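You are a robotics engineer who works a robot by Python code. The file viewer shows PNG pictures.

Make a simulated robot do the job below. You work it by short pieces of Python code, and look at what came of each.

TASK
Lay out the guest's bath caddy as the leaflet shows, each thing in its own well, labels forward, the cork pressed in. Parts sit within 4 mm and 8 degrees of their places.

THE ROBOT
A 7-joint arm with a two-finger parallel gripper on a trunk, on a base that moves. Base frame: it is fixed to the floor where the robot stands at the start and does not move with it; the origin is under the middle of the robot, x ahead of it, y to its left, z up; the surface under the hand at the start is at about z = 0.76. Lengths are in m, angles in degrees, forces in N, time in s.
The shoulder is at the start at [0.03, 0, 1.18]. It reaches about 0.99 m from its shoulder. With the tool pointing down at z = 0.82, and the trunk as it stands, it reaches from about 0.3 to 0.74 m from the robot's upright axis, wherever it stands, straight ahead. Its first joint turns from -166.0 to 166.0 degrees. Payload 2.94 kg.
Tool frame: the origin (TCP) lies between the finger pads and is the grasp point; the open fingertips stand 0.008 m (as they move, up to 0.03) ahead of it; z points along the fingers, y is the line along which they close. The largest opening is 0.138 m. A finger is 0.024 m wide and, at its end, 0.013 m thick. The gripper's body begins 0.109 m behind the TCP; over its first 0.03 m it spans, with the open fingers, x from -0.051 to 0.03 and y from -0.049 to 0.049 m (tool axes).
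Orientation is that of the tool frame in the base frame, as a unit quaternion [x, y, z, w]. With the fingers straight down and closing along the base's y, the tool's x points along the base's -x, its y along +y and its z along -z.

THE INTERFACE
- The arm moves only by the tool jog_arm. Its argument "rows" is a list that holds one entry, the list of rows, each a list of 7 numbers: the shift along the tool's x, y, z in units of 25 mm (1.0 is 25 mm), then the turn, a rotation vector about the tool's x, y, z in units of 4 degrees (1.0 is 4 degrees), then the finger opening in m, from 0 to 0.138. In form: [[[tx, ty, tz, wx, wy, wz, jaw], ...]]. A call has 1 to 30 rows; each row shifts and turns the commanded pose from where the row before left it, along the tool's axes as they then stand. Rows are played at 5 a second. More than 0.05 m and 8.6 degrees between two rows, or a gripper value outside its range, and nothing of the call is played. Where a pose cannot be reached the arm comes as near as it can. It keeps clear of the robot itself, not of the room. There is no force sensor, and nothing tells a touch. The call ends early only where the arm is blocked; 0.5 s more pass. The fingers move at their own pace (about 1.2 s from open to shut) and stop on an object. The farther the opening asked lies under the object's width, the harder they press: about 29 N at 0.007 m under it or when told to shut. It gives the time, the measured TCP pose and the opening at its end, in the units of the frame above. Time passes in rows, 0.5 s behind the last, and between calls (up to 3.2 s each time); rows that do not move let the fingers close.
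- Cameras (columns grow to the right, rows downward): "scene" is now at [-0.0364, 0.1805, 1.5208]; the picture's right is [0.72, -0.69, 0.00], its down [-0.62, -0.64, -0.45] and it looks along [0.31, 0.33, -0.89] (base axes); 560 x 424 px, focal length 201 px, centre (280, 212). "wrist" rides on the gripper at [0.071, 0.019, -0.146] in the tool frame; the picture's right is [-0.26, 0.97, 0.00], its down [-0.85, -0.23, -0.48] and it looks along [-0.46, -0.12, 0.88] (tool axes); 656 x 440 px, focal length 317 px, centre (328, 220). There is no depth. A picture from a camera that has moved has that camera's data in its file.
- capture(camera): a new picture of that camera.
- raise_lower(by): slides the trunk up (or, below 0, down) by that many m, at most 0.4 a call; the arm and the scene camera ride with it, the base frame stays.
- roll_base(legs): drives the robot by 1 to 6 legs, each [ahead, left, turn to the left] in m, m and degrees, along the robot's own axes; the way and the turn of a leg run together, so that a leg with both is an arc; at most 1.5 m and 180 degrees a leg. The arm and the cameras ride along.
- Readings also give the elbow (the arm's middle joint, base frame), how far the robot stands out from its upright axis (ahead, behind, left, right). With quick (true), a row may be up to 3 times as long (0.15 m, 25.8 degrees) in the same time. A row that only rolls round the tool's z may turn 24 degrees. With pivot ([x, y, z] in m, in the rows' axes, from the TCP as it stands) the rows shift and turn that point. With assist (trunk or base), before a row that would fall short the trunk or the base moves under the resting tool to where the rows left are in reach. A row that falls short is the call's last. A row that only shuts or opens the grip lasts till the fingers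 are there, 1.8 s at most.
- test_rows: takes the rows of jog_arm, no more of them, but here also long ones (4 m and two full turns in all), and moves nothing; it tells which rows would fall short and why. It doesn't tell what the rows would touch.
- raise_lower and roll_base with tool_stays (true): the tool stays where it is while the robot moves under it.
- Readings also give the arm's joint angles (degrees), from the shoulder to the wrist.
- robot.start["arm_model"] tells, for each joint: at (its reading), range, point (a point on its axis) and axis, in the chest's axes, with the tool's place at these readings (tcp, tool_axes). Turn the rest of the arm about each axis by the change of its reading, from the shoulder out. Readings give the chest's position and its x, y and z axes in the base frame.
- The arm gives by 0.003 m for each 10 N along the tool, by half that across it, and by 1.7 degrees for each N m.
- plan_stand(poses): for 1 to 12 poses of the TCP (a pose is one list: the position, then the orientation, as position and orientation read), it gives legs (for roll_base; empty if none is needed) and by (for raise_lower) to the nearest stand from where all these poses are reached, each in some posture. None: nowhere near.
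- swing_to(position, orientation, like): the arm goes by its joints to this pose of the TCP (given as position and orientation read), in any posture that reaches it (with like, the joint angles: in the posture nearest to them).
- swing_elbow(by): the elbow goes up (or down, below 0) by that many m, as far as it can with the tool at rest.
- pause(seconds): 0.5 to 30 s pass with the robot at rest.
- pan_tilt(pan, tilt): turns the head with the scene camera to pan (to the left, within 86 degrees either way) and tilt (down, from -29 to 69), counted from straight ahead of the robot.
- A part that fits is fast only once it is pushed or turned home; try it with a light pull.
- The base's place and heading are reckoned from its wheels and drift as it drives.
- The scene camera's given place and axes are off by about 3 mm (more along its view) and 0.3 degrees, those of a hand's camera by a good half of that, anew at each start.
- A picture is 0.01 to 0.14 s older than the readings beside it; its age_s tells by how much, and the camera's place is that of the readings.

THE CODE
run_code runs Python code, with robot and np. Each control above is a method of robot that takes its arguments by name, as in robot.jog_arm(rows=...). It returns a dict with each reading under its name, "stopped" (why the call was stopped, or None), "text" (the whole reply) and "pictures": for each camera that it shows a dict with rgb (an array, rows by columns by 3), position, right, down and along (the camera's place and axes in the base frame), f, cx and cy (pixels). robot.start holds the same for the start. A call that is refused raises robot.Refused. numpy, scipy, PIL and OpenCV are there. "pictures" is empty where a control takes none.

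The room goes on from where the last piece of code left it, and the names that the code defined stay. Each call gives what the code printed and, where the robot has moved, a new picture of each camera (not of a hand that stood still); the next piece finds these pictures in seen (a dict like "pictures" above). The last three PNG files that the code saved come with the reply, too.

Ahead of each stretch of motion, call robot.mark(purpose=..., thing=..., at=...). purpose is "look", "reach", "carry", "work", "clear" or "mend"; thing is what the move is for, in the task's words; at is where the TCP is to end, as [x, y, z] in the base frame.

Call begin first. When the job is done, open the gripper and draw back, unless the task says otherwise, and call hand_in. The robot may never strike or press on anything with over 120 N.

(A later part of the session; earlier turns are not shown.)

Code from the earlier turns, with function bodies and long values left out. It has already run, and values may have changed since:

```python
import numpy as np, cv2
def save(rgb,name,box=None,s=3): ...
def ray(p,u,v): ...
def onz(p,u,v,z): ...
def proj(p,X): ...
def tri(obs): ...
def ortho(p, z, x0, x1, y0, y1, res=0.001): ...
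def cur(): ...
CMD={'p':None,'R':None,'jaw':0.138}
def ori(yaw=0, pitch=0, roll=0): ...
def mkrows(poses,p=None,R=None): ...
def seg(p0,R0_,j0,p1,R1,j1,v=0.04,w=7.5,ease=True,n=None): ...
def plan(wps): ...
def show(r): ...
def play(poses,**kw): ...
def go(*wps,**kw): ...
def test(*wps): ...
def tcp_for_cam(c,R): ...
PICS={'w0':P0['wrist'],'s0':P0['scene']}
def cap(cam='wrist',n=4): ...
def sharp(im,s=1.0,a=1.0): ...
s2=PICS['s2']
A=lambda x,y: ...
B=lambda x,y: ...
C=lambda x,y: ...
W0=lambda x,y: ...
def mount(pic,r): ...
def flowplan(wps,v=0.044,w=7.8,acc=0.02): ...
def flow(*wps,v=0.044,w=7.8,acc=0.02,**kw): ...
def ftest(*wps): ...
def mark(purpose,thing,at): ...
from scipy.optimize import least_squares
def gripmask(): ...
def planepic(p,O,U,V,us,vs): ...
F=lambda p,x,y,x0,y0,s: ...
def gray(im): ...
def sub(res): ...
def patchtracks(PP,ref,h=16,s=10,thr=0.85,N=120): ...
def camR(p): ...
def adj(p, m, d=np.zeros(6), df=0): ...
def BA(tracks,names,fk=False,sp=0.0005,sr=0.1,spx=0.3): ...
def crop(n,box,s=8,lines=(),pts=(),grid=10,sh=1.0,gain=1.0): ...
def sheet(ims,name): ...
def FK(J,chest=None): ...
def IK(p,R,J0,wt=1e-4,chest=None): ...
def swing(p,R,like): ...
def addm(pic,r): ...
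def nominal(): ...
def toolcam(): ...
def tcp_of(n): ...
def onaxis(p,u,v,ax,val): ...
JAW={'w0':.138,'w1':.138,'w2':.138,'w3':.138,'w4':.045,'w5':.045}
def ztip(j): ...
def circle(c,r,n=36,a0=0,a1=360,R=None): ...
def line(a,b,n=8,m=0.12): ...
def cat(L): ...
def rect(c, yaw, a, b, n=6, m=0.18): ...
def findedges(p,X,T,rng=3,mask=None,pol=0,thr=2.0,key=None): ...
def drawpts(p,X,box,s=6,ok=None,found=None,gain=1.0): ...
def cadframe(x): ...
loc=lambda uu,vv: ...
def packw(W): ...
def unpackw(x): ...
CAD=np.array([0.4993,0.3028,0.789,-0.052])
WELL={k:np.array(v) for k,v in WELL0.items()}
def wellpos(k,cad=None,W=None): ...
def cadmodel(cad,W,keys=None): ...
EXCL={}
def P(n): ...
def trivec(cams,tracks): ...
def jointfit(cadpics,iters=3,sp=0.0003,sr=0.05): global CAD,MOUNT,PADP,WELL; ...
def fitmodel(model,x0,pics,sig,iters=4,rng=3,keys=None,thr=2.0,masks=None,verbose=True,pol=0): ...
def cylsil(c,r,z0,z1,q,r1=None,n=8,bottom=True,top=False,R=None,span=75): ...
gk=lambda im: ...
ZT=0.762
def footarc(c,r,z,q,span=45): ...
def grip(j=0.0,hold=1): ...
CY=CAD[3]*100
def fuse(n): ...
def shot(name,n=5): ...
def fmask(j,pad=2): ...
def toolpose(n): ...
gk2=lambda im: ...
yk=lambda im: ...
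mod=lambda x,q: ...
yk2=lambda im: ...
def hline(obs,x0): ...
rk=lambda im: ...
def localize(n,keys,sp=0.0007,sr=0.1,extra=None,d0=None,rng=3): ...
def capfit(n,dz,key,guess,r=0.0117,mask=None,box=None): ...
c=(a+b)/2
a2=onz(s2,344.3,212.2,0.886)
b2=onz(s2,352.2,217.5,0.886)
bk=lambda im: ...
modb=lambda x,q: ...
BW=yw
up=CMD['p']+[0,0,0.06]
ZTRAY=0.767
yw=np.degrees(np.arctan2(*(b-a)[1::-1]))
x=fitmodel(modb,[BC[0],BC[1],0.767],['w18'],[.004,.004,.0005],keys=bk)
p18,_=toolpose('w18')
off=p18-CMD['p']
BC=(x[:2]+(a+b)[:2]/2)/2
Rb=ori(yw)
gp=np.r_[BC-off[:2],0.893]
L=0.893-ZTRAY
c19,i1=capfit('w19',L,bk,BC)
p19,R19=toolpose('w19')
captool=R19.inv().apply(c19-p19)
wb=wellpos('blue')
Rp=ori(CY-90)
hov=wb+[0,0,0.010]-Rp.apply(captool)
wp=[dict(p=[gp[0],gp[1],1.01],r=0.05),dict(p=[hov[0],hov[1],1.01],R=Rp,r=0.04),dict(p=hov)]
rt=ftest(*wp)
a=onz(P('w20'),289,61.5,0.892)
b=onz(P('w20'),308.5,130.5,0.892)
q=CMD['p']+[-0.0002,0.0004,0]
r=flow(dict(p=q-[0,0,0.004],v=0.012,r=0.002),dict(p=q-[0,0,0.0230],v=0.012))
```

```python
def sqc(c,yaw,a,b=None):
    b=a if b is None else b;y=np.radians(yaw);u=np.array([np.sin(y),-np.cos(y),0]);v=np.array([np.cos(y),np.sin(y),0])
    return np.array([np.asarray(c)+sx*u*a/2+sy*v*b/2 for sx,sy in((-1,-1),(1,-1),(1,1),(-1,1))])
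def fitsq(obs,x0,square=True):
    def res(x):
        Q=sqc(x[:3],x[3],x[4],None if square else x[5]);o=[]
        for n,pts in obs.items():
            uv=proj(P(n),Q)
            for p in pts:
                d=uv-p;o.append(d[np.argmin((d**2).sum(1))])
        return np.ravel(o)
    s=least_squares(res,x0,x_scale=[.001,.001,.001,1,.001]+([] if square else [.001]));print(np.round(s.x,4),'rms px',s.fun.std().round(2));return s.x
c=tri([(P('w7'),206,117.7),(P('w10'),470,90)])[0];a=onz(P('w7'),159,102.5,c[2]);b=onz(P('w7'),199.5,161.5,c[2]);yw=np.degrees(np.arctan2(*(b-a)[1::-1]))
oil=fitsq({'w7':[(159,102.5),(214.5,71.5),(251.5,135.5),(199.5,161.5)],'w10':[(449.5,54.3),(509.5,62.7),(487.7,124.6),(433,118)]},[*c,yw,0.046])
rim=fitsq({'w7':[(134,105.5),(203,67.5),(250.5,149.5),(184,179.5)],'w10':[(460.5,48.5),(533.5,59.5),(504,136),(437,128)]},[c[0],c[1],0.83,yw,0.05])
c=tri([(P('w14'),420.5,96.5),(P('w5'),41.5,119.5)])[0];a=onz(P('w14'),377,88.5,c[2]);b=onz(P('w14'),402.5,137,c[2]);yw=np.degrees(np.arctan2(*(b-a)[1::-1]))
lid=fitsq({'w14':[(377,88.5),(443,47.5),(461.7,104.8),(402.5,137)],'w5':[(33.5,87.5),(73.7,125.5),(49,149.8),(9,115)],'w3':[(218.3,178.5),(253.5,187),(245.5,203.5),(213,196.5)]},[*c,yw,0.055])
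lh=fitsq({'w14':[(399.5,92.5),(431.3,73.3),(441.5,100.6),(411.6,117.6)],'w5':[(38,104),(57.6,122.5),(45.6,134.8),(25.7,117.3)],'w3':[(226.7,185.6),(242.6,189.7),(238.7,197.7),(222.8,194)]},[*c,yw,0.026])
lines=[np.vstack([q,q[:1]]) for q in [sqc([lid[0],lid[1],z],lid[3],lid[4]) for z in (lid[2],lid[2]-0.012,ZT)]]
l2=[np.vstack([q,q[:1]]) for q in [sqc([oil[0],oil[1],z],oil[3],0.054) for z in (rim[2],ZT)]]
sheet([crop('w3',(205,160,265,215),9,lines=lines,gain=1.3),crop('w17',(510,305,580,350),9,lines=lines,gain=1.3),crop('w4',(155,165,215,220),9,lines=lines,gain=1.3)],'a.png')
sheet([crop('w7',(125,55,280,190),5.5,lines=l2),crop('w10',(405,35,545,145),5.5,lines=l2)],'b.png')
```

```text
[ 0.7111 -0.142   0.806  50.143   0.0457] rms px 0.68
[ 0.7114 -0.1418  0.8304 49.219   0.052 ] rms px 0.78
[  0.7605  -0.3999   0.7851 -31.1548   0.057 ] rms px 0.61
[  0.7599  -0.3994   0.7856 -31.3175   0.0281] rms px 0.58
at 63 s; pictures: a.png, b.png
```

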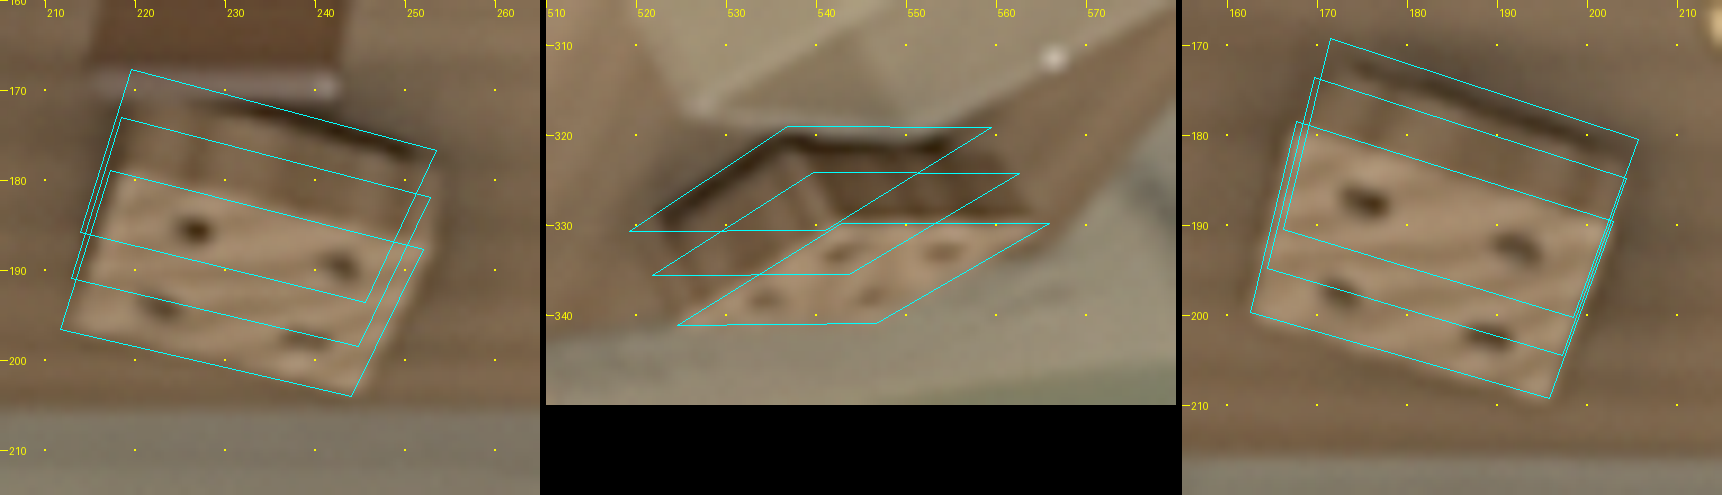

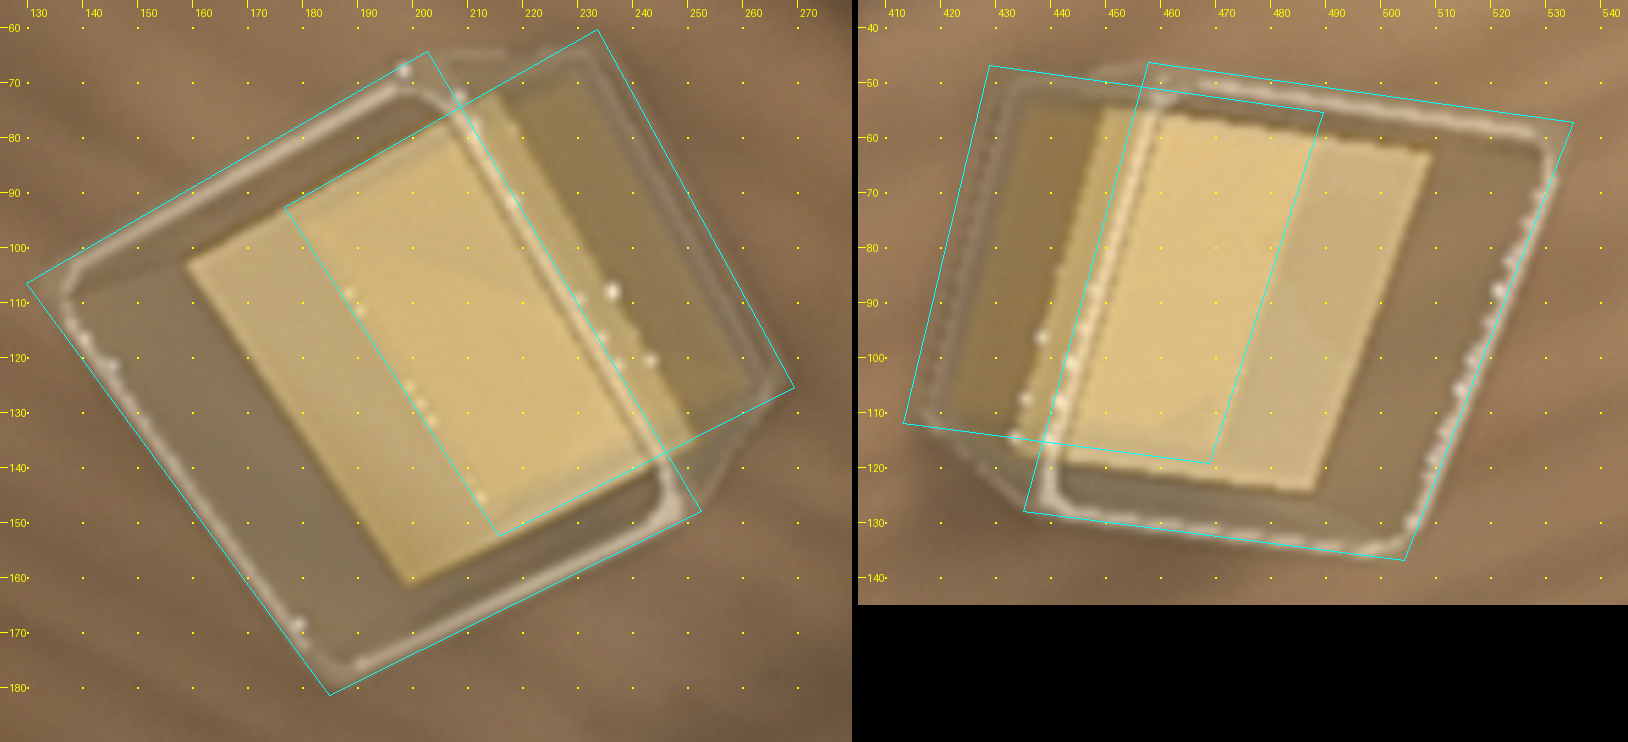

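```python
DC=np.array([0.7112,-0.1420]);Rd=ori(-40.2);gp=np.r_[DC,0.825]
up=CMD['p']+[0,0,0.06]
wp=[dict(p=up,r=0.02),dict(p=[0.55,0.10,1.03],R=ori(-80),r=0.08),dict(p=[DC[0],DC[1],1.03],R=Rd,r=0.05,j=0.078),dict(p=gp+[0,0,0.05],r=0),dict(p=gp,v=0.025)]
rt=ftest(*wp)
if 'every row is in reach' in rt['text']:
    mark('clear','blue tube',up)
    r=grip(0.04)
    ps=flowplan(wp)
    mark('reach','diffuser bottle',gp)
    r=play(ps)
    shot('w22')
    l2=[np.vstack([q,q[:1]]) for q in [sqc([DC[0],DC[1],z],50,0.054) for z in (0.830,ZT)]]
    crop('w22',(220,80,440,300),4,lines=l2).save('a.png')
```

```text
19 rows: every row is in reach
t 64.0 p [0.4926, 0.2045, 0.8997] q [0.738, 0.675, 0.001, 0.001] open 0.0406 J [-43.1, 44.3, -25.7, 100.9, 27.4, 41.0, 97.9] stopped None chest [0.0001, -0.0007, 1.1796] base [-0.0003, 0.0011, -0.0]
err mm [ 0.3  1.  -0.5] deg [-0.01 -0.16  0.08]
t 68.3 p [0.7113, -0.1438, 0.8248] q [0.344, 0.939, 0.001, -0.002] open 0.0771 J [7.5, 81.8, -16.4, 31.7, 17.6, 68.0, 23.5] stopped None chest [0.0001, -0.0007, 1.1801] base [-0.0003, 0.0011, -0.0]
err mm [ 0.1 -1.8 -0.2] deg [ 0.19  0.18 -0.04]
w22 cam-derived tcp [ 0.7109 -0.1427  0.825 ] minus cmd [-0.3 -0.7  0. ] [0.08 0.14 0.01]
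at 68 s; pictures: scene, wrist, a.png
```

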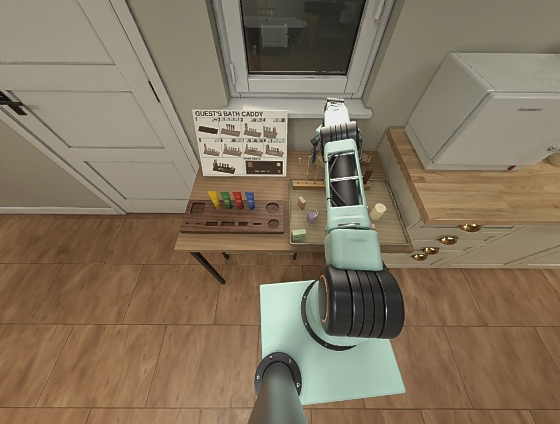

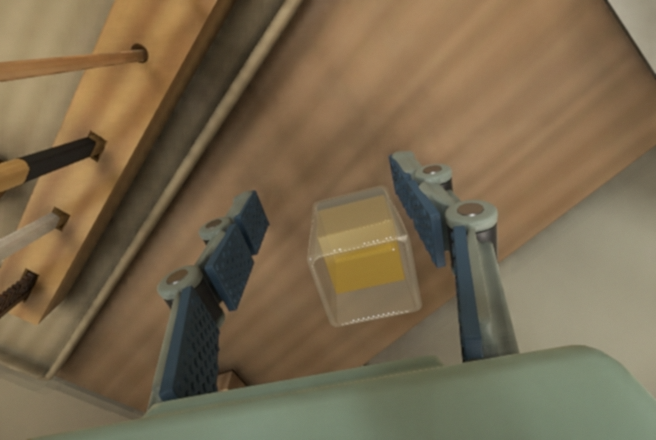

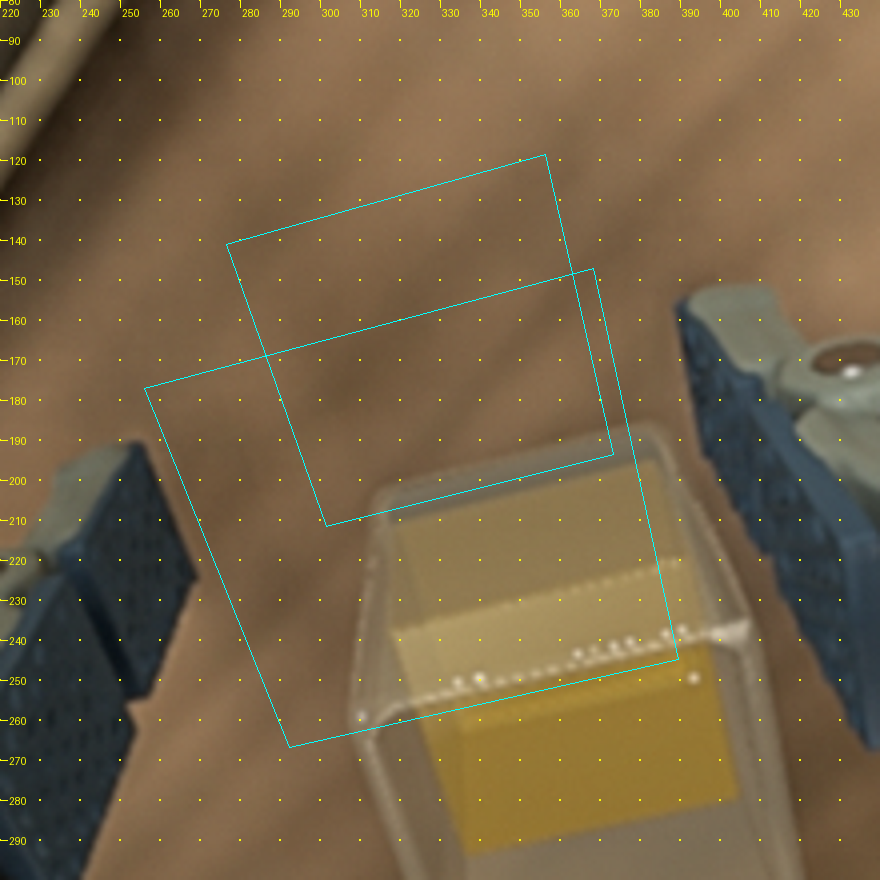

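```python
ims=[]
for n in ['w5','w11','w16','w17','w20','w21']:
    c=proj(P(n),np.r_[DC,0.80]).astype(int);x0=int(np.clip(c[0]-70,0,656-140));y0=int(np.clip(c[1]-70,0,440-140))
    ims.append(crop(n,(x0,y0,x0+140,y0+140),3.5,lines=l2,grid=0))
sheet(ims[:3],'a.png');sheet(ims[3:],'b.png')
crop('w22',(290,170,440,340),6).save('c.png')
```

```text
at 68 s; pictures: a.png, b.png, c.png
```

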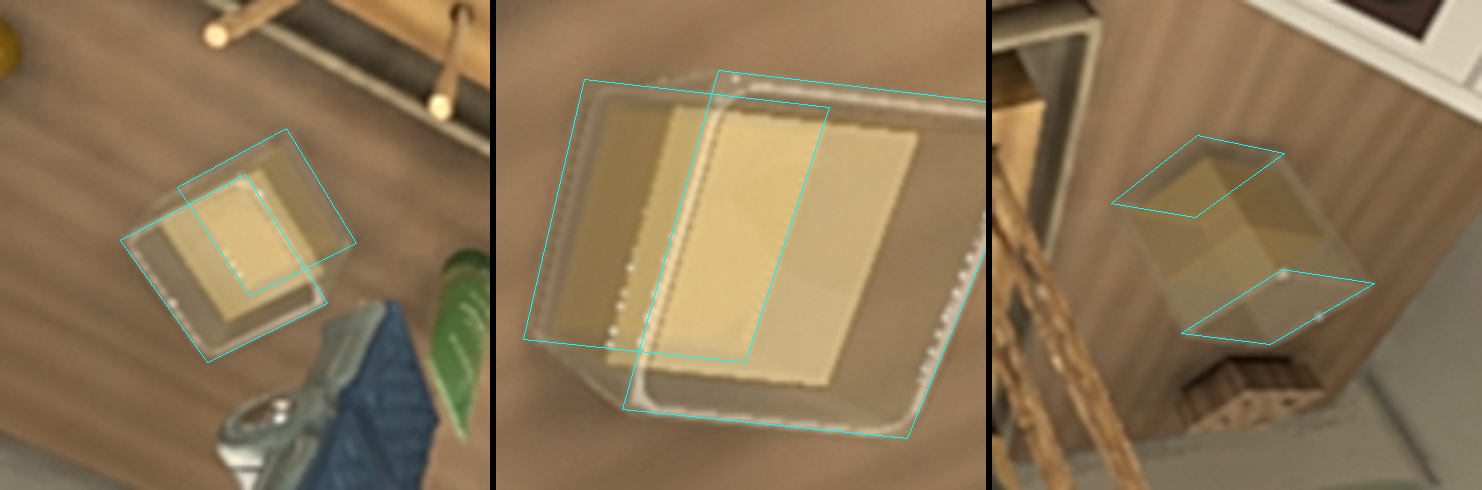

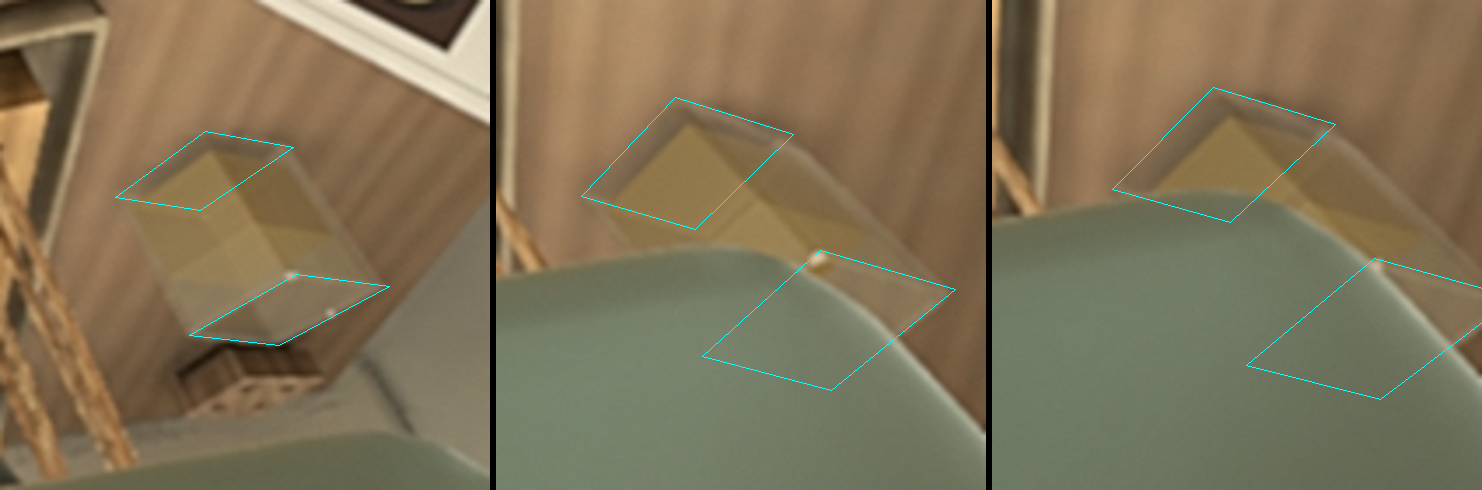

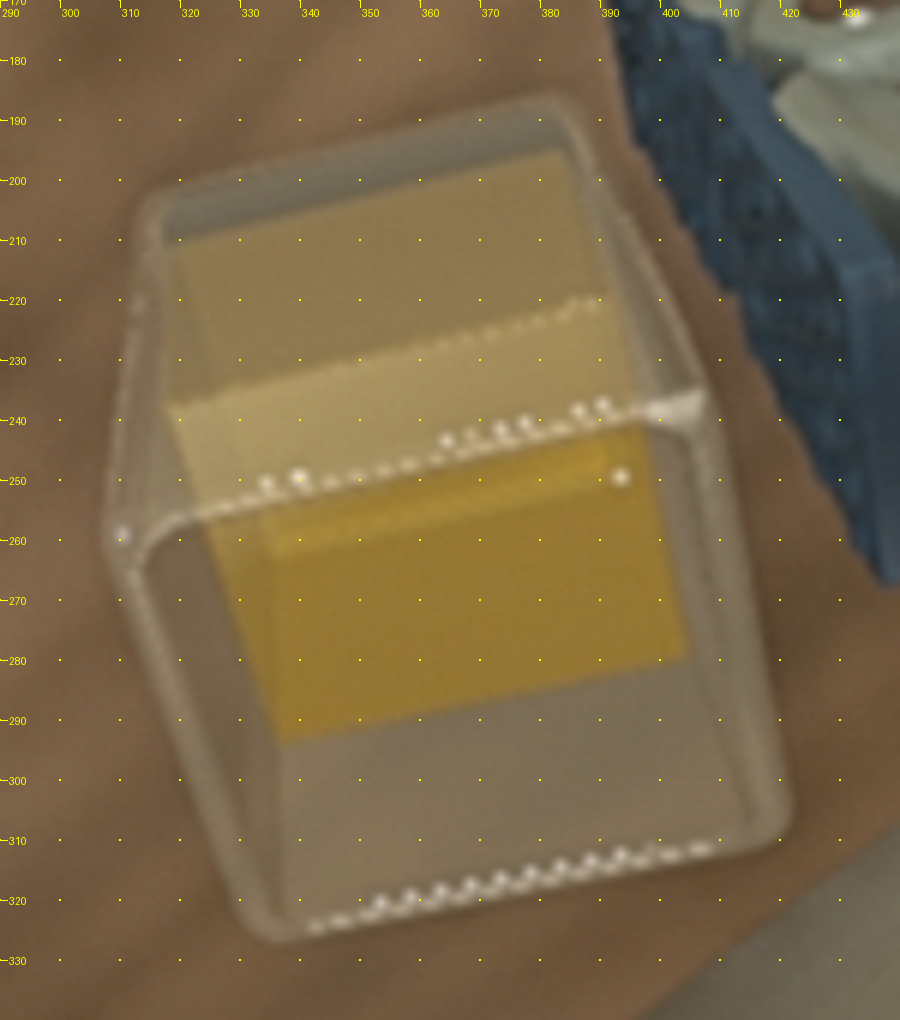

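```python
o22=fitsq({'w22':[(317.5,237.7),(392,218.5),(404.8,279.5),(336.5,294.3)]},[0.75,-0.17,0.806,50,0.0457])
obs=np.array([(317.5,237.7),(392,218.5),(404.8,279.5),(336.5,294.3)])
Q=np.array([onz(P('w22'),u,v,0.806) for u,v in obs]);print(Q,Q.mean(0),[round(np.linalg.norm(Q[i]-Q[i-1]),4) for i in range(4)],[round(np.degrees(np.arctan2(*(Q[i]-Q[i-1])[1::-1])),1) for i in range(4)])
for u,v in [(140,52),(98,145),(62,218),(32,277)]: print(onz(P('w22'),u,v,0.795))
for u,v in [(398,108.5),(348.5,108.5),(298,108.5),(239,109)]: print('w3',onz(P('w3'),u,v,0.795))
J=np.array([-43.1,44.3,-25.7,100.9,27.4,41.0,97.9])
for p,R,j in ps:
    J,e=IK(p,R,J);print(np.round(p,3),j,np.round(J,0),round(e,4))
PICS['s3']=cap('scene',4);save(sharp(PICS['s3']['rgb']),'a.png',(170,100,430,260),6)
```

```text
[ 6.0127 -5.3742 -9.5573 50.3911  2.9491] rms px 0.35
[[ 0.723  -0.1691  0.806 ]
 [ 0.7518 -0.1332  0.806 ]
 [ 0.788  -0.1632  0.806 ]
 [ 0.7583 -0.199   0.806 ]] [ 0.7553 -0.1661  0.806 ] [np.float64(0.0463), np.float64(0.0461), np.float64(0.047), np.float64(0.0464)] [np.float64(139.8), np.float64(51.3), np.float64(-39.7), np.float64(-129.7)]
[ 0.5954 -0.1357  0.795 ]
[ 0.5916 -0.1942  0.795 ]
[ 0.5862 -0.254   0.795 ]
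[ 0.5803 -0.3145  0.795 ]
w3 [ 0.5943 -0.134   0.795 ]
w3 [ 0.5888 -0.1933  0.795 ]
w3 [ 0.5832 -0.2536  0.795 ]
w3 [ 0.5774 -0.3239  0.795 ]
[0.492 0.204 0.912] 0.04 [-44.  43. -26. 101.  27.  42.  98.] 0.0
[0.492 0.203 0.942] 0.04 [-45.  40. -28. 101.  25.  46. 100.] 0.0
[0.504 0.183 0.974] 0.04 [-43.  37. -29.  99.  23.  50.  96.] 0.0
[0.522 0.151 0.996] 0.04 [-38.  36. -29.  97.  21.  53.  89.] 0.0
[0.541 0.118 1.013] 0.04 [-34.  35. -29.  94.  20.  56.  81.] 0.0
[0.562 0.084 1.025] 0.078 [-29.  36. -28.  90.  19.  58.  73.] 0.0
[0.584 0.049 1.03 ] 0.078 [-23.  38. -27.  85.  19.  61.  64.] 0.0
[0.608 0.014 1.03 ] 0.078 [-17.  41. -25.  79.  18.  63.  55.] 0.0
[ 0.631 -0.021  1.03 ] 0.078 [-12.  45. -24.  72.  18.  66.  47.] 0.0
[ 0.654 -0.056  1.03 ] 0.078 [ -6.  49. -22.  64.  18.  70.  40.] 0.0
[ 0.677 -0.091  1.03 ] 0.078 [ -1.  54. -21.  53.  17.  75.  33.] 0.0
[ 0.7   -0.125  1.023] 0.078 [  4.  62. -19.  40.  17.  80.  26.] 0.0
[ 0.711 -0.142  0.989] 0.078 [  7.  68. -19.  33.  17.  81.  23.] 0.0
[ 0.711 -0.142  0.947] 0.078 [  6.  70. -18.  36.  18.  76.  23.] 0.0
[ 0.711 -0.142  0.907] 0.078 [  6.  73. -18.  37.  18.  72.  23.] 0.0
[ 0.711 -0.142  0.877] 0.078 [  6.  76. -18.  36.  18.  70.  23.] 0.0
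[ 0.711 -0.142  0.853] 0.078 [  7.  78. -18.  35.  19.  69.  23.] 0.0
[ 0.711 -0.142  0.833] 0.078 [  7.  80. -17.  33.  19.  68.  23.] 0.0
[ 0.711 -0.142  0.825] 0.078 [  7.  81. -17.  33.  19.  67.  23.] 0.0
at 68 s; pictures: a.png
```

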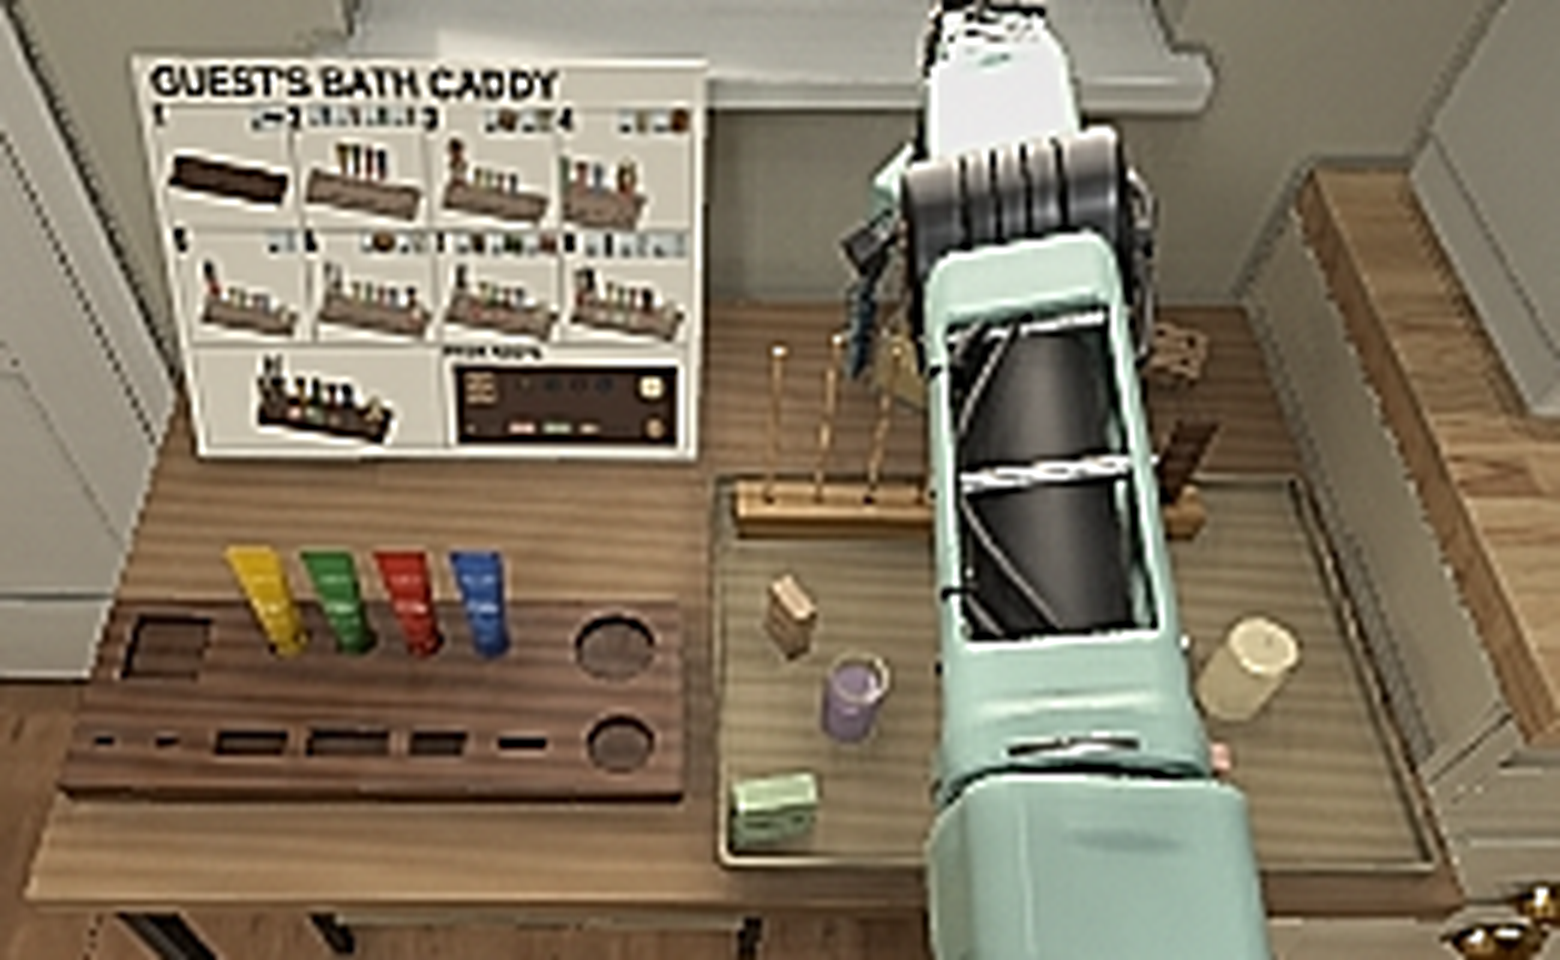

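```python
DC=Q.mean(0)[:2];Rd=ori(-39.7,15);gp=np.r_[DC,0.800]-Rd.apply([0,0,0.0245]);print(gp)
side=CMD['p']+ori(-39.7).apply([0,0.010,0])
wp=[dict(p=side+ori(-39.7).apply([-0.003,0,0]),j=0.088,r=0.004,v=0.012),dict(p=gp,R=Rd,v=0.02)]
rt=ftest(*wp)
if 'every row is in reach' in rt['text']:
    mark('mend','diffuser bottle',gp)
    r=flow(*wp)
    shot('w23')
    l2=[np.vstack([q,q[:1]]) for q in [sqc([DC[0],DC[1],z],50.3,0.054) for z in (0.830,ZT)]]
    crop('w23',(220,60,440,300),4,lines=l2).save('a.png')
```

```text
[ 0.7504 -0.1621  0.8237]
6 rows: every row is in reach
t 69.9 p [0.75, -0.1636, 0.8229] q [0.337, 0.932, -0.045, 0.122] open 0.0883 J [2.5, 77.2, -20.2, 44.7, 15.2, 47.1, 25.6] stopped None chest [0.0001, -0.0008, 1.1801] base [-0.0003, 0.0011, -0.0]
err mm [-0.4 -1.5 -0.8] deg [-0.04  0.1  -0.07]
w23 cam-derived tcp [ 0.7494 -0.1628  0.8238] minus cmd [-1.  -0.7  0.1] [-0.03 -0.06 -0.14]
at 70 s; pictures: scene, wrist, a.png
```

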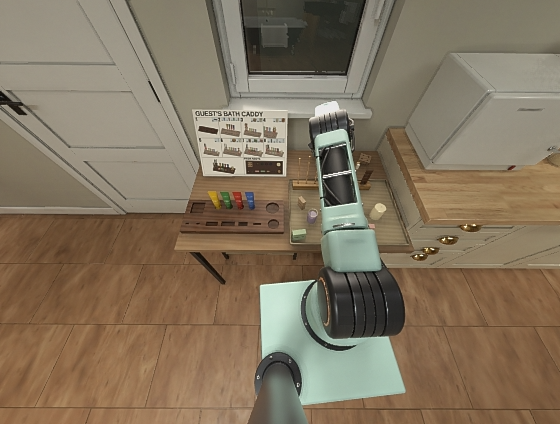

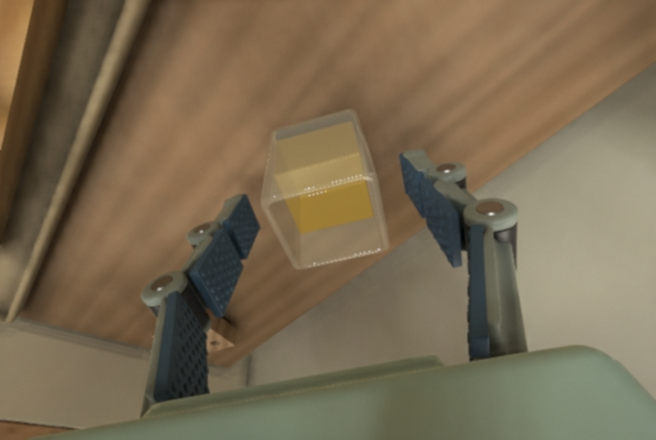

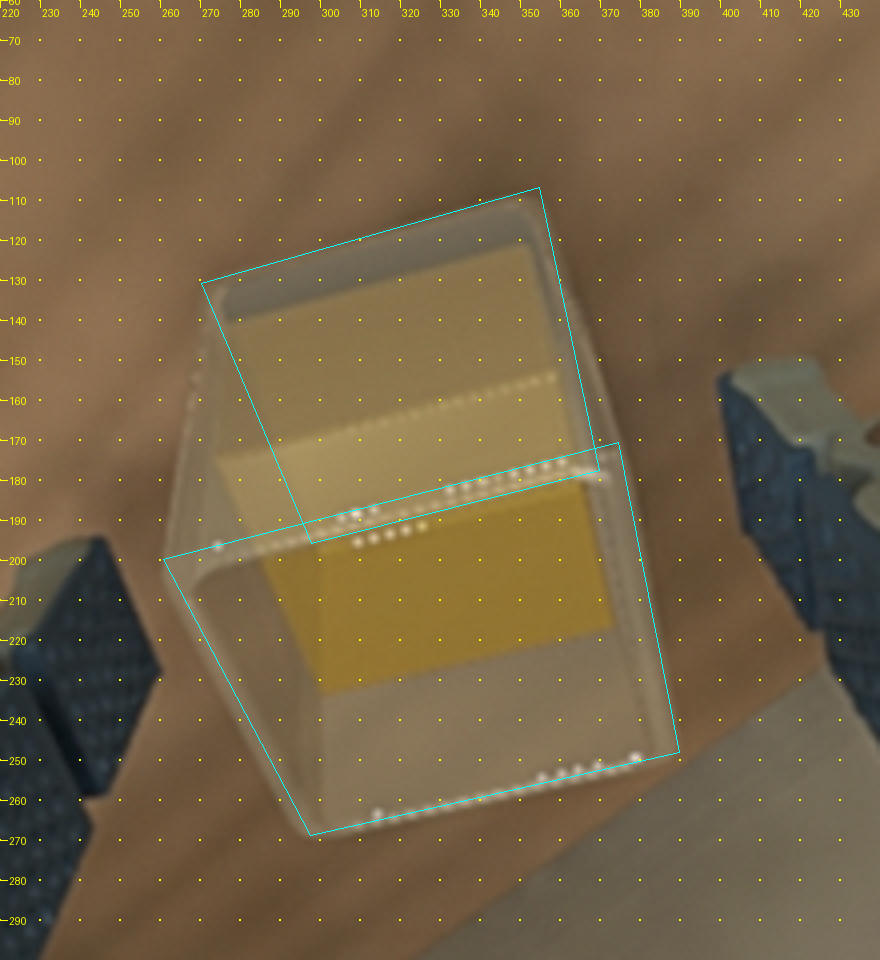

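```python
mark('reach','diffuser bottle',CMD['p'])
r=grip(0.0)
shot('w24')
def oilmodel(x,q,zo): return rect([x[0],x[1],zo],x[2],0.0462,0.0462,8,0.12)
p24,R24=toolpose('w24');dz=p24[2]-ZT
ok_=lambda im:(im[...,0]-im[...,2])*1.5
x=fitmodel(lambda x,q:oilmodel(x,q,0.806),[DC[0],DC[1],50.3],['w24'],[.003,.003,2],keys=ok_)
i1=drawpts(P('w24'),oilmodel(x,None,0.806)[0],(240,90,410,290),4)
bot=R24.inv().apply(np.r_[x[:2],ZT]-p24);print('bottom in tool',bot,'yaw rel',x[2]-90+39.7)
wd=wellpos('diff');Rp=ori(CY-90,15);hov=wd+[0,0,0.010]-Rp.apply(bot)
g=CMD['p'].copy()
wp=[dict(p=[g[0]-0.01,g[1],1.06],r=0.05),dict(p=[0.62,0.12,1.05],R=ori(-65,15),r=0.1),dict(p=[hov[0],hov[1],1.01],R=Rp,r=0.04),dict(p=hov)]
rt=ftest(*wp)
if 0.048<r['opening']<0.057 and 'every row is in reach' in rt['text']:
    mark('carry','diffuser bottle',hov-[0,0,0.023])
    r=flow(*wp,v=0.04,acc=0.015)
    shot('w25')
    X,T,lab=cadmodel(CAD,WELL)
    sheet([i1,drawpts(P('w25'),X,(150,40,410,290),4)],'a.png')
```

```text
t 71.0 p [0.7501, -0.1634, 0.823] q [0.337, 0.932, -0.045, 0.122] open 0.0559 J [2.5, 77.2, -20.2, 44.7, 15.2, 47.1, 25.6] stopped None chest [0.0001, -0.0007, 1.1801] base [-0.0003, 0.0011, -0.0]
err mm [-0.3 -1.3 -0.7] deg [-0.04  0.1  -0.07]
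w24 cam-derived tcp [ 0.7495 -0.1626  0.8239] minus cmd [-0.9 -0.5  0.3] [-0.03 -0.08 -0.13]
fit [ 0.7543 -0.1667 50.4742] sd [0.0001 0.0001 0.3744] n [32] med px 0.46
bottom in tool [ 0.0103 -0.0004  0.061 ] yaw rel 0.17420754729407406
26 rows: every row is in reach
t 77.3 p [0.509, 0.4493, 0.8567] q [0.73, 0.671, -0.098, 0.086] open 0.0559 J [-50.9, 88.0, -30.5, 16.0, 21.4, 89.5, 138.6] stopped None chest [-0.0008, -0.0001, 1.1802] base [-0.0003, 0.0011, -0.0]
err mm [ 0.2  0.4 -2. ] deg [0.05 0.34 0.32]
w25 cam-derived tcp [0.5087 0.4479 0.8595] minus cmd [-0.1 -1.   0.7] [0.09 0.28 0.24]
at 77 s; pictures: scene, wrist, a.png
```

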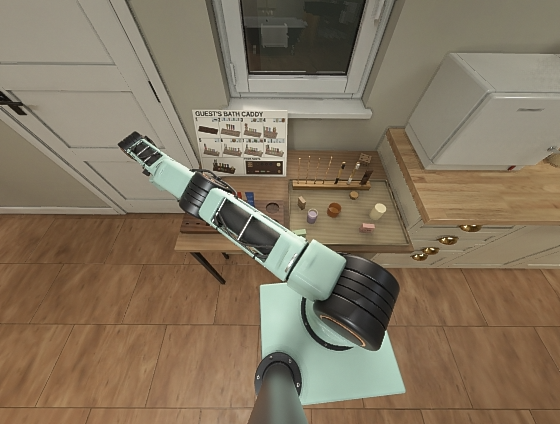

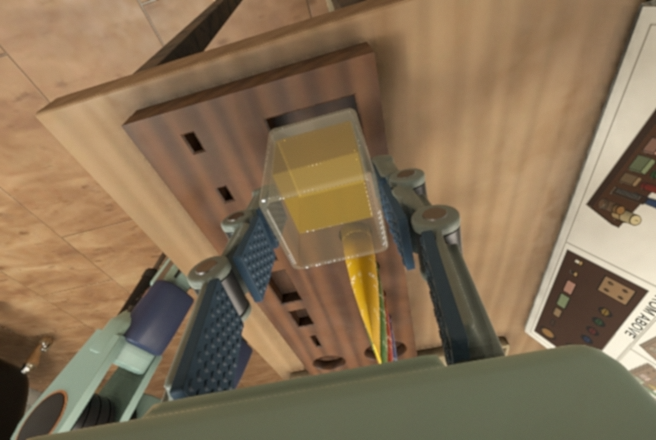

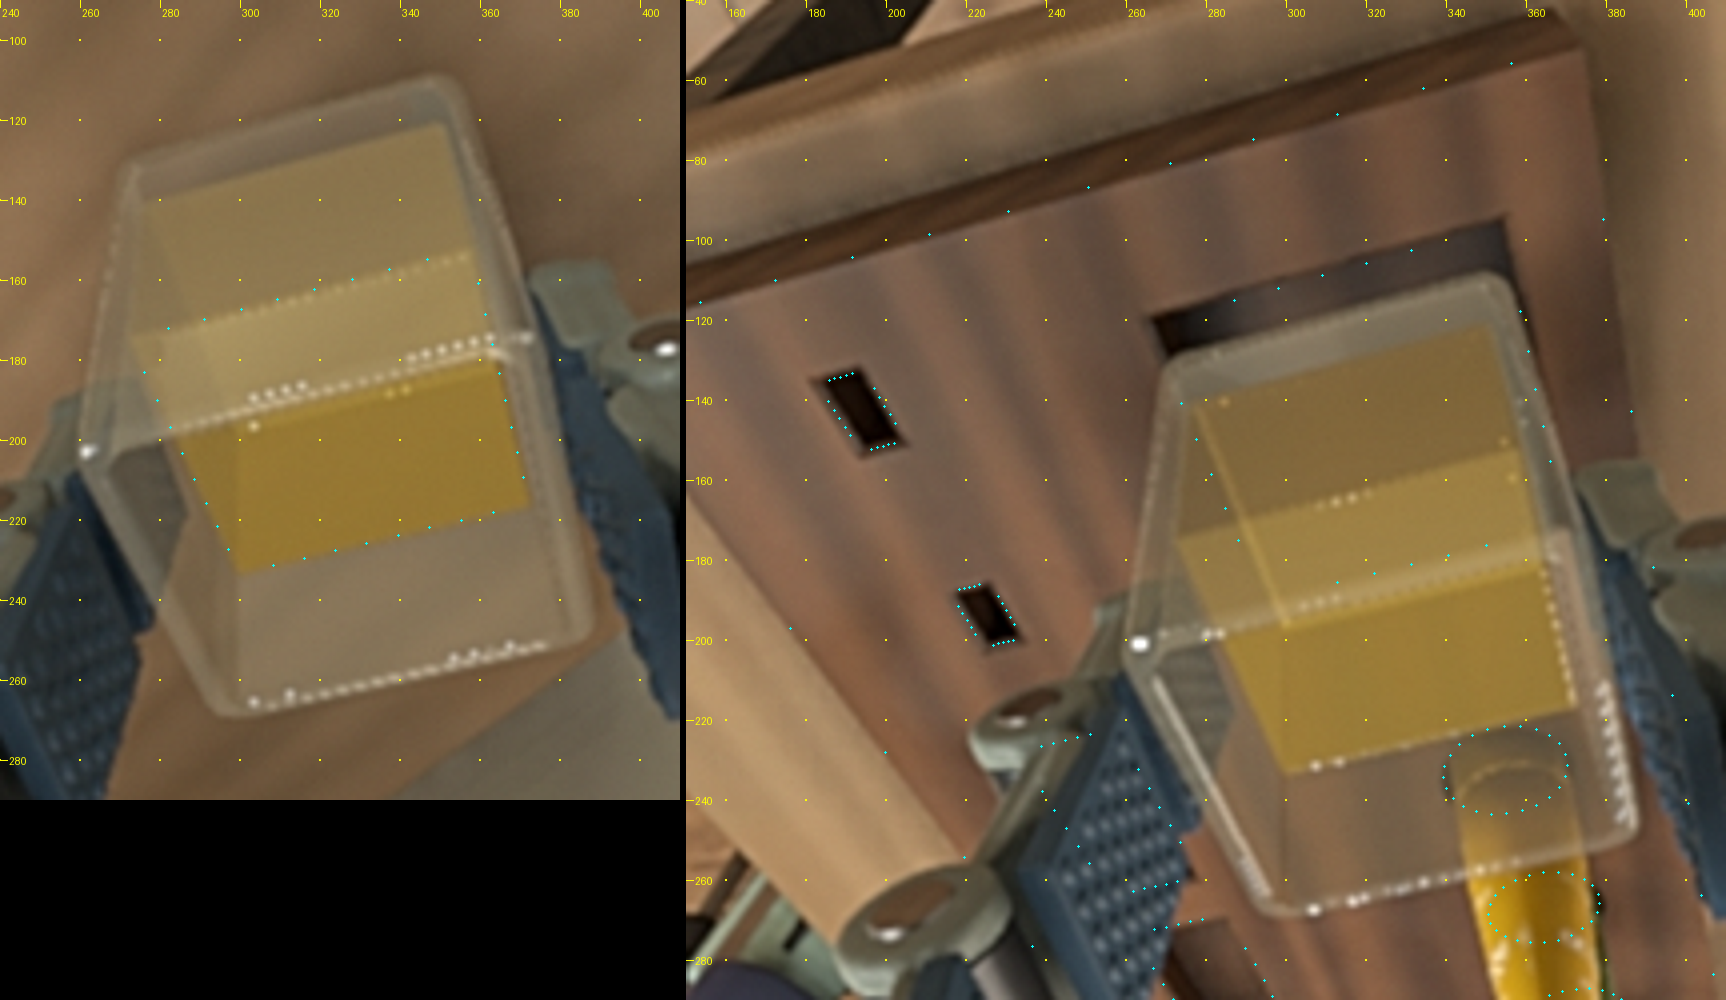

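```python
XM={}
def polymask(*polys):
    m=np.zeros((440,656),np.uint8)
    for p in polys: cv2.fillPoly(m,[np.array(p,np.int32)],1)
    return m>0
XM['w25']=polymask([(264,128),(352,103),(362,112),(395,250),(410,370),(340,370),(290,275),(255,205)])
_fmask=fmask
import inspect
src_j=None
def cadmodel(cad,W,keys=None):
    L=[];lab=[]
    for k in (keys or W):
        w=W[k];c=wellpos(k,cad,W)
        e=circle(c,w[2]/2,24 if w[2]<.03 else 40) if len(w)==3 else rect(c,cad[3]*100,w[2],w[3],{'outline':24,'diff':12}.get(k,5),{'outline':0.03,'diff':0.07}.get(k,0.25))
        L.append(e);lab+=[k]*len(e[0])
    return (*cat(L),np.array(lab))
class JW(float): pass
def fmask(j,pad=2):
    m=_fmask(float(j),pad)
    return m|XM[j.n] if isinstance(j,JW) and j.n in XM else m
def setmask(n,*polys):
    XM[n]=polymask(*polys);j=JW(JAW[n]);j.n=n;JAW[n]=j
setmask('w25',[(264,128),(352,103),(362,112),(395,250),(410,370),(340,370),(290,275),(255,205)])
TUBES=['yellow','green','red','blue']
for n in ('w16','w20','w25'): EXCL[n]=TUBES+['glass','jar']
EXCL['w16']=EXCL['w16']+['diff'];EXCL['w20']=EXCL['w20']+['diff']
CADPICS=['w0','w5','w8','w9','w12','w16','w20','w25']
WELL['diff'][2]=0.0595;WELL['diff'][0]-=0.0007
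_,NR=nominal()
jointfit(CADPICS,sp=0.0005,sr=0.08)
X,T,lab=cadmodel(CAD,WELL)
p25,R25=toolpose('w25');p24,R24=toolpose('w24');wd=wellpos('diff')
x24=fitmodel(lambda x,q:oilmodel(x,q,0.806),[DC[0],DC[1],50.3],['w24'],[.003,.003,2],keys=ok_)
bot=R24.inv().apply(np.r_[x24[:2],ZT]-p24);pred=p25+R25.apply(bot)
x25=fitmodel(lambda x,q:oilmodel(x,q,pred[2]+0.044),[pred[0],pred[1],CY],['w25'],[.003,.003,2],keys=ok_,masks={'w25':_fmask(0.056,0)})
print('pred',pred,'well-bottle',np.round((wd-pred)*1e3,1),np.round((wd[:2]-x25[:2])*1e3,1),'yaw',x25[2],CAD[3]*100)
im=drawpts(P('w25'),np.vstack([X,rect(pred,CY,0.055,0.055,10,0.05)[0]]),(150,40,410,290),4);im.save('a.png')
test(dict(p=CMD['p']-[0,0,0.025]))
```

```text
mount mm [ 1.22  1.3  -0.05] [0.29 0.47 0.62] deg [0.251 0.071 0.016] [0.057 0.065 0.064]
caddy [ 0.5019  0.3041  0.7866 -0.0525] [0.0003 0.0003 0.0007 0.0007] pad [0.0113 0.033  0.0037 0.0249]
w0 380 med px 0.18; w5 268 med px 0.15; w8 162 med px 0.18; w9 159 med px 0.24; w12 149 med px 0.27; w16 88 med px 0.38; w20 82 med px 0.3; w25 147 med px 0.31; 
w0 [-0.01  0.47 -0.61] [ 0.07 -0.05 -0.05]
w1 [ 0.2   0.32 -0.05] [0.03 0.   0.07]
w12 [-0.04 -0.06 -0.78] [-0.08 -0.01 -0.03]
w16 [-0.22 -0.17  0.71] [0.05 0.1  0.37]
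w2 [-0.22 -0.05 -0.45] [-0.01  0.02 -0.03]
w20 [-0.14 -0.29  0.22] [0.01 0.01 0.03]
w25 [ 0.03  0.13 -0.14] [-0.01  0.02  0.11]
w3 [-0.    0.11  0.17] [ 0.04 -0.03  0.03]
w5 [ 0.04 -0.23 -0.02] [-0.04 -0.04 -0.03]
w8 [ 0.42 -0.17  0.26] [-0.09 -0.05 -0.02]
w9 [0.01 0.03 0.48] [-0.04  0.   -0.12]
yellow [-49.9   0.1  27.3] [0.5065 0.3538 0.7866]
green [-0.   0.  27.4] [0.5019 0.3041 0.7866]
red [50.1 -0.1 28.2] [0.4972 0.2543 0.7866]
blue [99.9  0.1 27.9] [0.4928 0.2047 0.7866]
glass [191.   -3.9  59.2] [0.4805 0.1142 0.7866]
jar [197.  -85.7  47.2] [0.3986 0.1158 0.7866]
diff [-139.8   -6.3   59.5   58.3] [0.5084 0.4439 0.7866]
pink [-62.6 -86.1  49.7  21.9] [0.4218 0.3744 0.7866]
gsoap [  5.1 -86.2  56.9  24.3] [0.4156 0.3069 0.7866]
tan [ 67.9 -85.8  38.6  19.6] [0.4102 0.2444 0.7866]
comb [128.2 -85.7  31.5   7.1] [0.4048 0.1843 0.7866]
black [-121.9  -86.5   13.4    7.7] [0.4269 0.4334 0.7866]
white [-166.8  -86.5   13.3    7.8] [0.431  0.4781 0.7866]
outline [ 25.3 -42.  430.1 160.3] [0.4578 0.2828 0.7866]
fit [ 0.7543 -0.1669 50.4793] sd [0.0001 0.0001 0.3784] n [32] med px 0.48
fit [ 0.5079  0.4429 -5.0471] sd [0.0001 0.0001 0.3936] n [32] med px 0.43
pred [0.5076 0.443  0.7967] well-bottle [  0.7   0.9 -10.1] [0.4 1. ] yaw -5.047079666100502 -5.2451678400082065
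every row is in reach
at 77 s; pictures: scene, wrist, a.png
```

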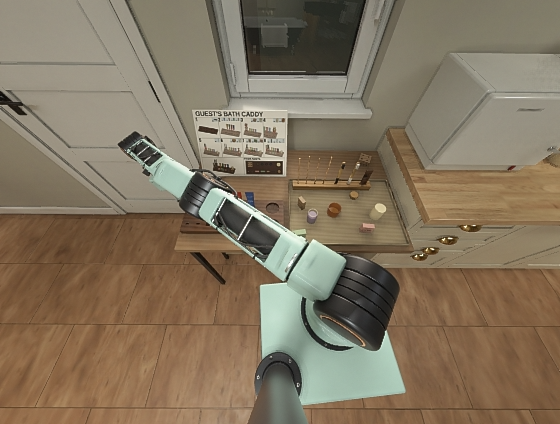

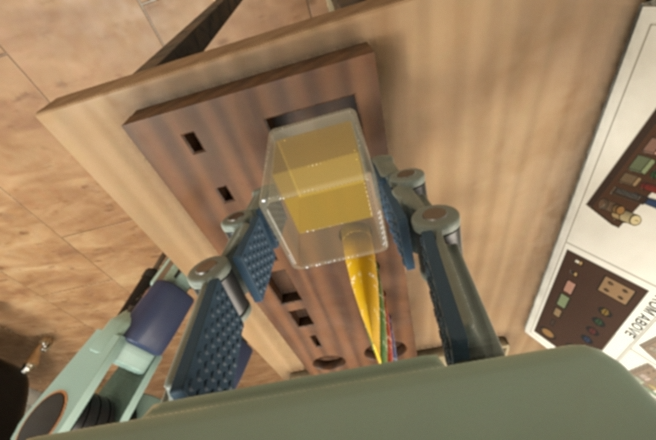

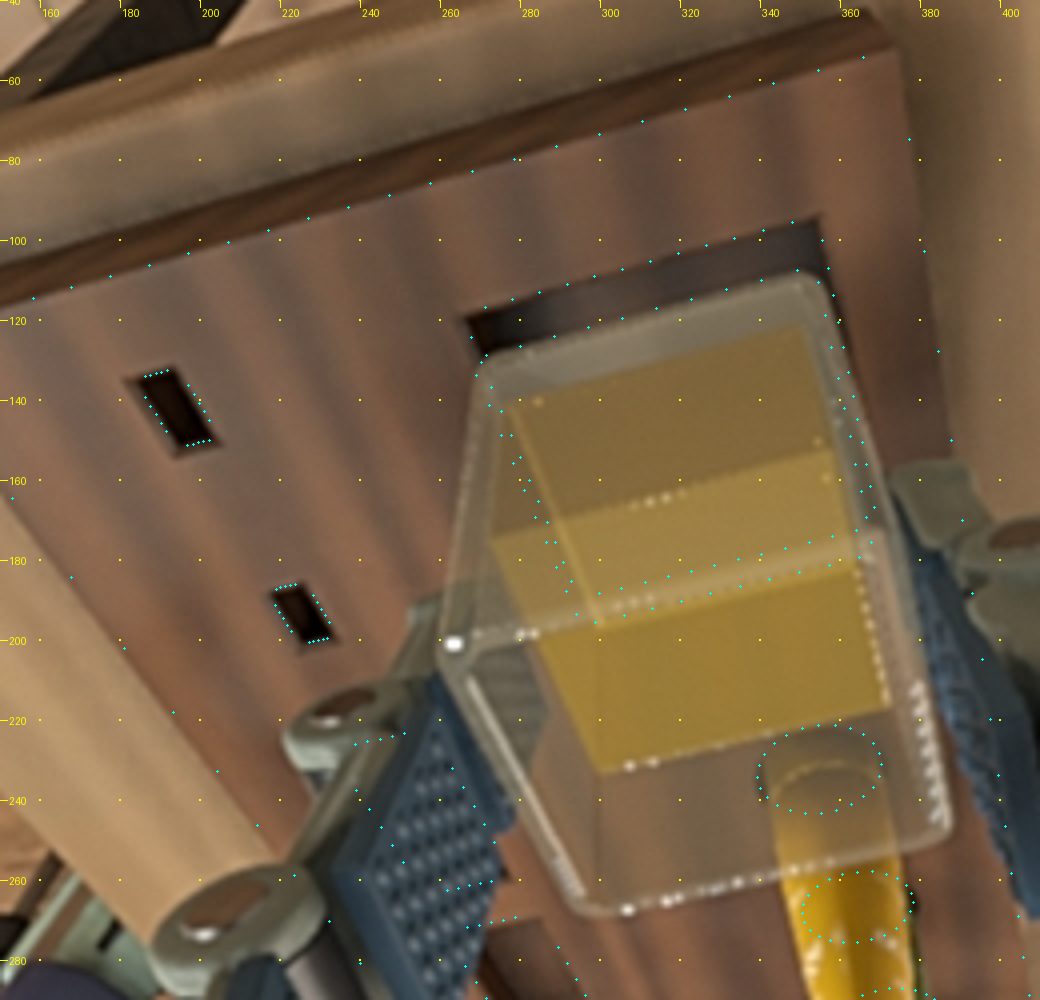

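```python
CY=CAD[3]*100
q=CMD['p']+[0.0005,0.0007,0]
r=flow(dict(p=q-[0,0,0.004],v=0.010,r=0.002),dict(p=q-[0,0,0.0236],v=0.010))
shot('w26')
setmask('w26',[(264,128),(352,103),(362,112),(395,250),(410,370),(340,370),(290,275),(255,205)])
localize('w26',['white','black','outline','diff'])
p26,R26=toolpose('w26');print('bottle bottom',p26+R26.apply(bot),'well',wellpos('diff'))
X,T,lab=cadmodel(CAD,WELL)
drawpts(P('w26'),X,(150,40,410,290),4).save('a.png')
```

```text
t 78.2 p [0.5076, 0.4491, 0.8356] q [0.731, 0.67, -0.095, 0.087] open 0.0559 J [-50.7, 89.0, -28.6, 16.1, 19.7, 87.9, 139.1] stopped None chest [-0.0008, -0.0002, 1.1746] base [-0.0003, 0.0011, -0.0]
err mm [-1.7 -0.5  0.5] deg [ 0.2  -0.01  0.2 ]
w26 cam-derived tcp [0.5073 0.4482 0.8368] minus cmd [-1.9 -1.4  1.7] [0.31 0.17 0.17]
w26 delta [0.19 0.21 0.18] [-0.07  0.02  0.06] n 66 med px 0.28
bottle bottom [0.5073 0.4433 0.7746] well [0.5084 0.4439 0.7866]
at 78 s; pictures: scene, wrist, a.png
```

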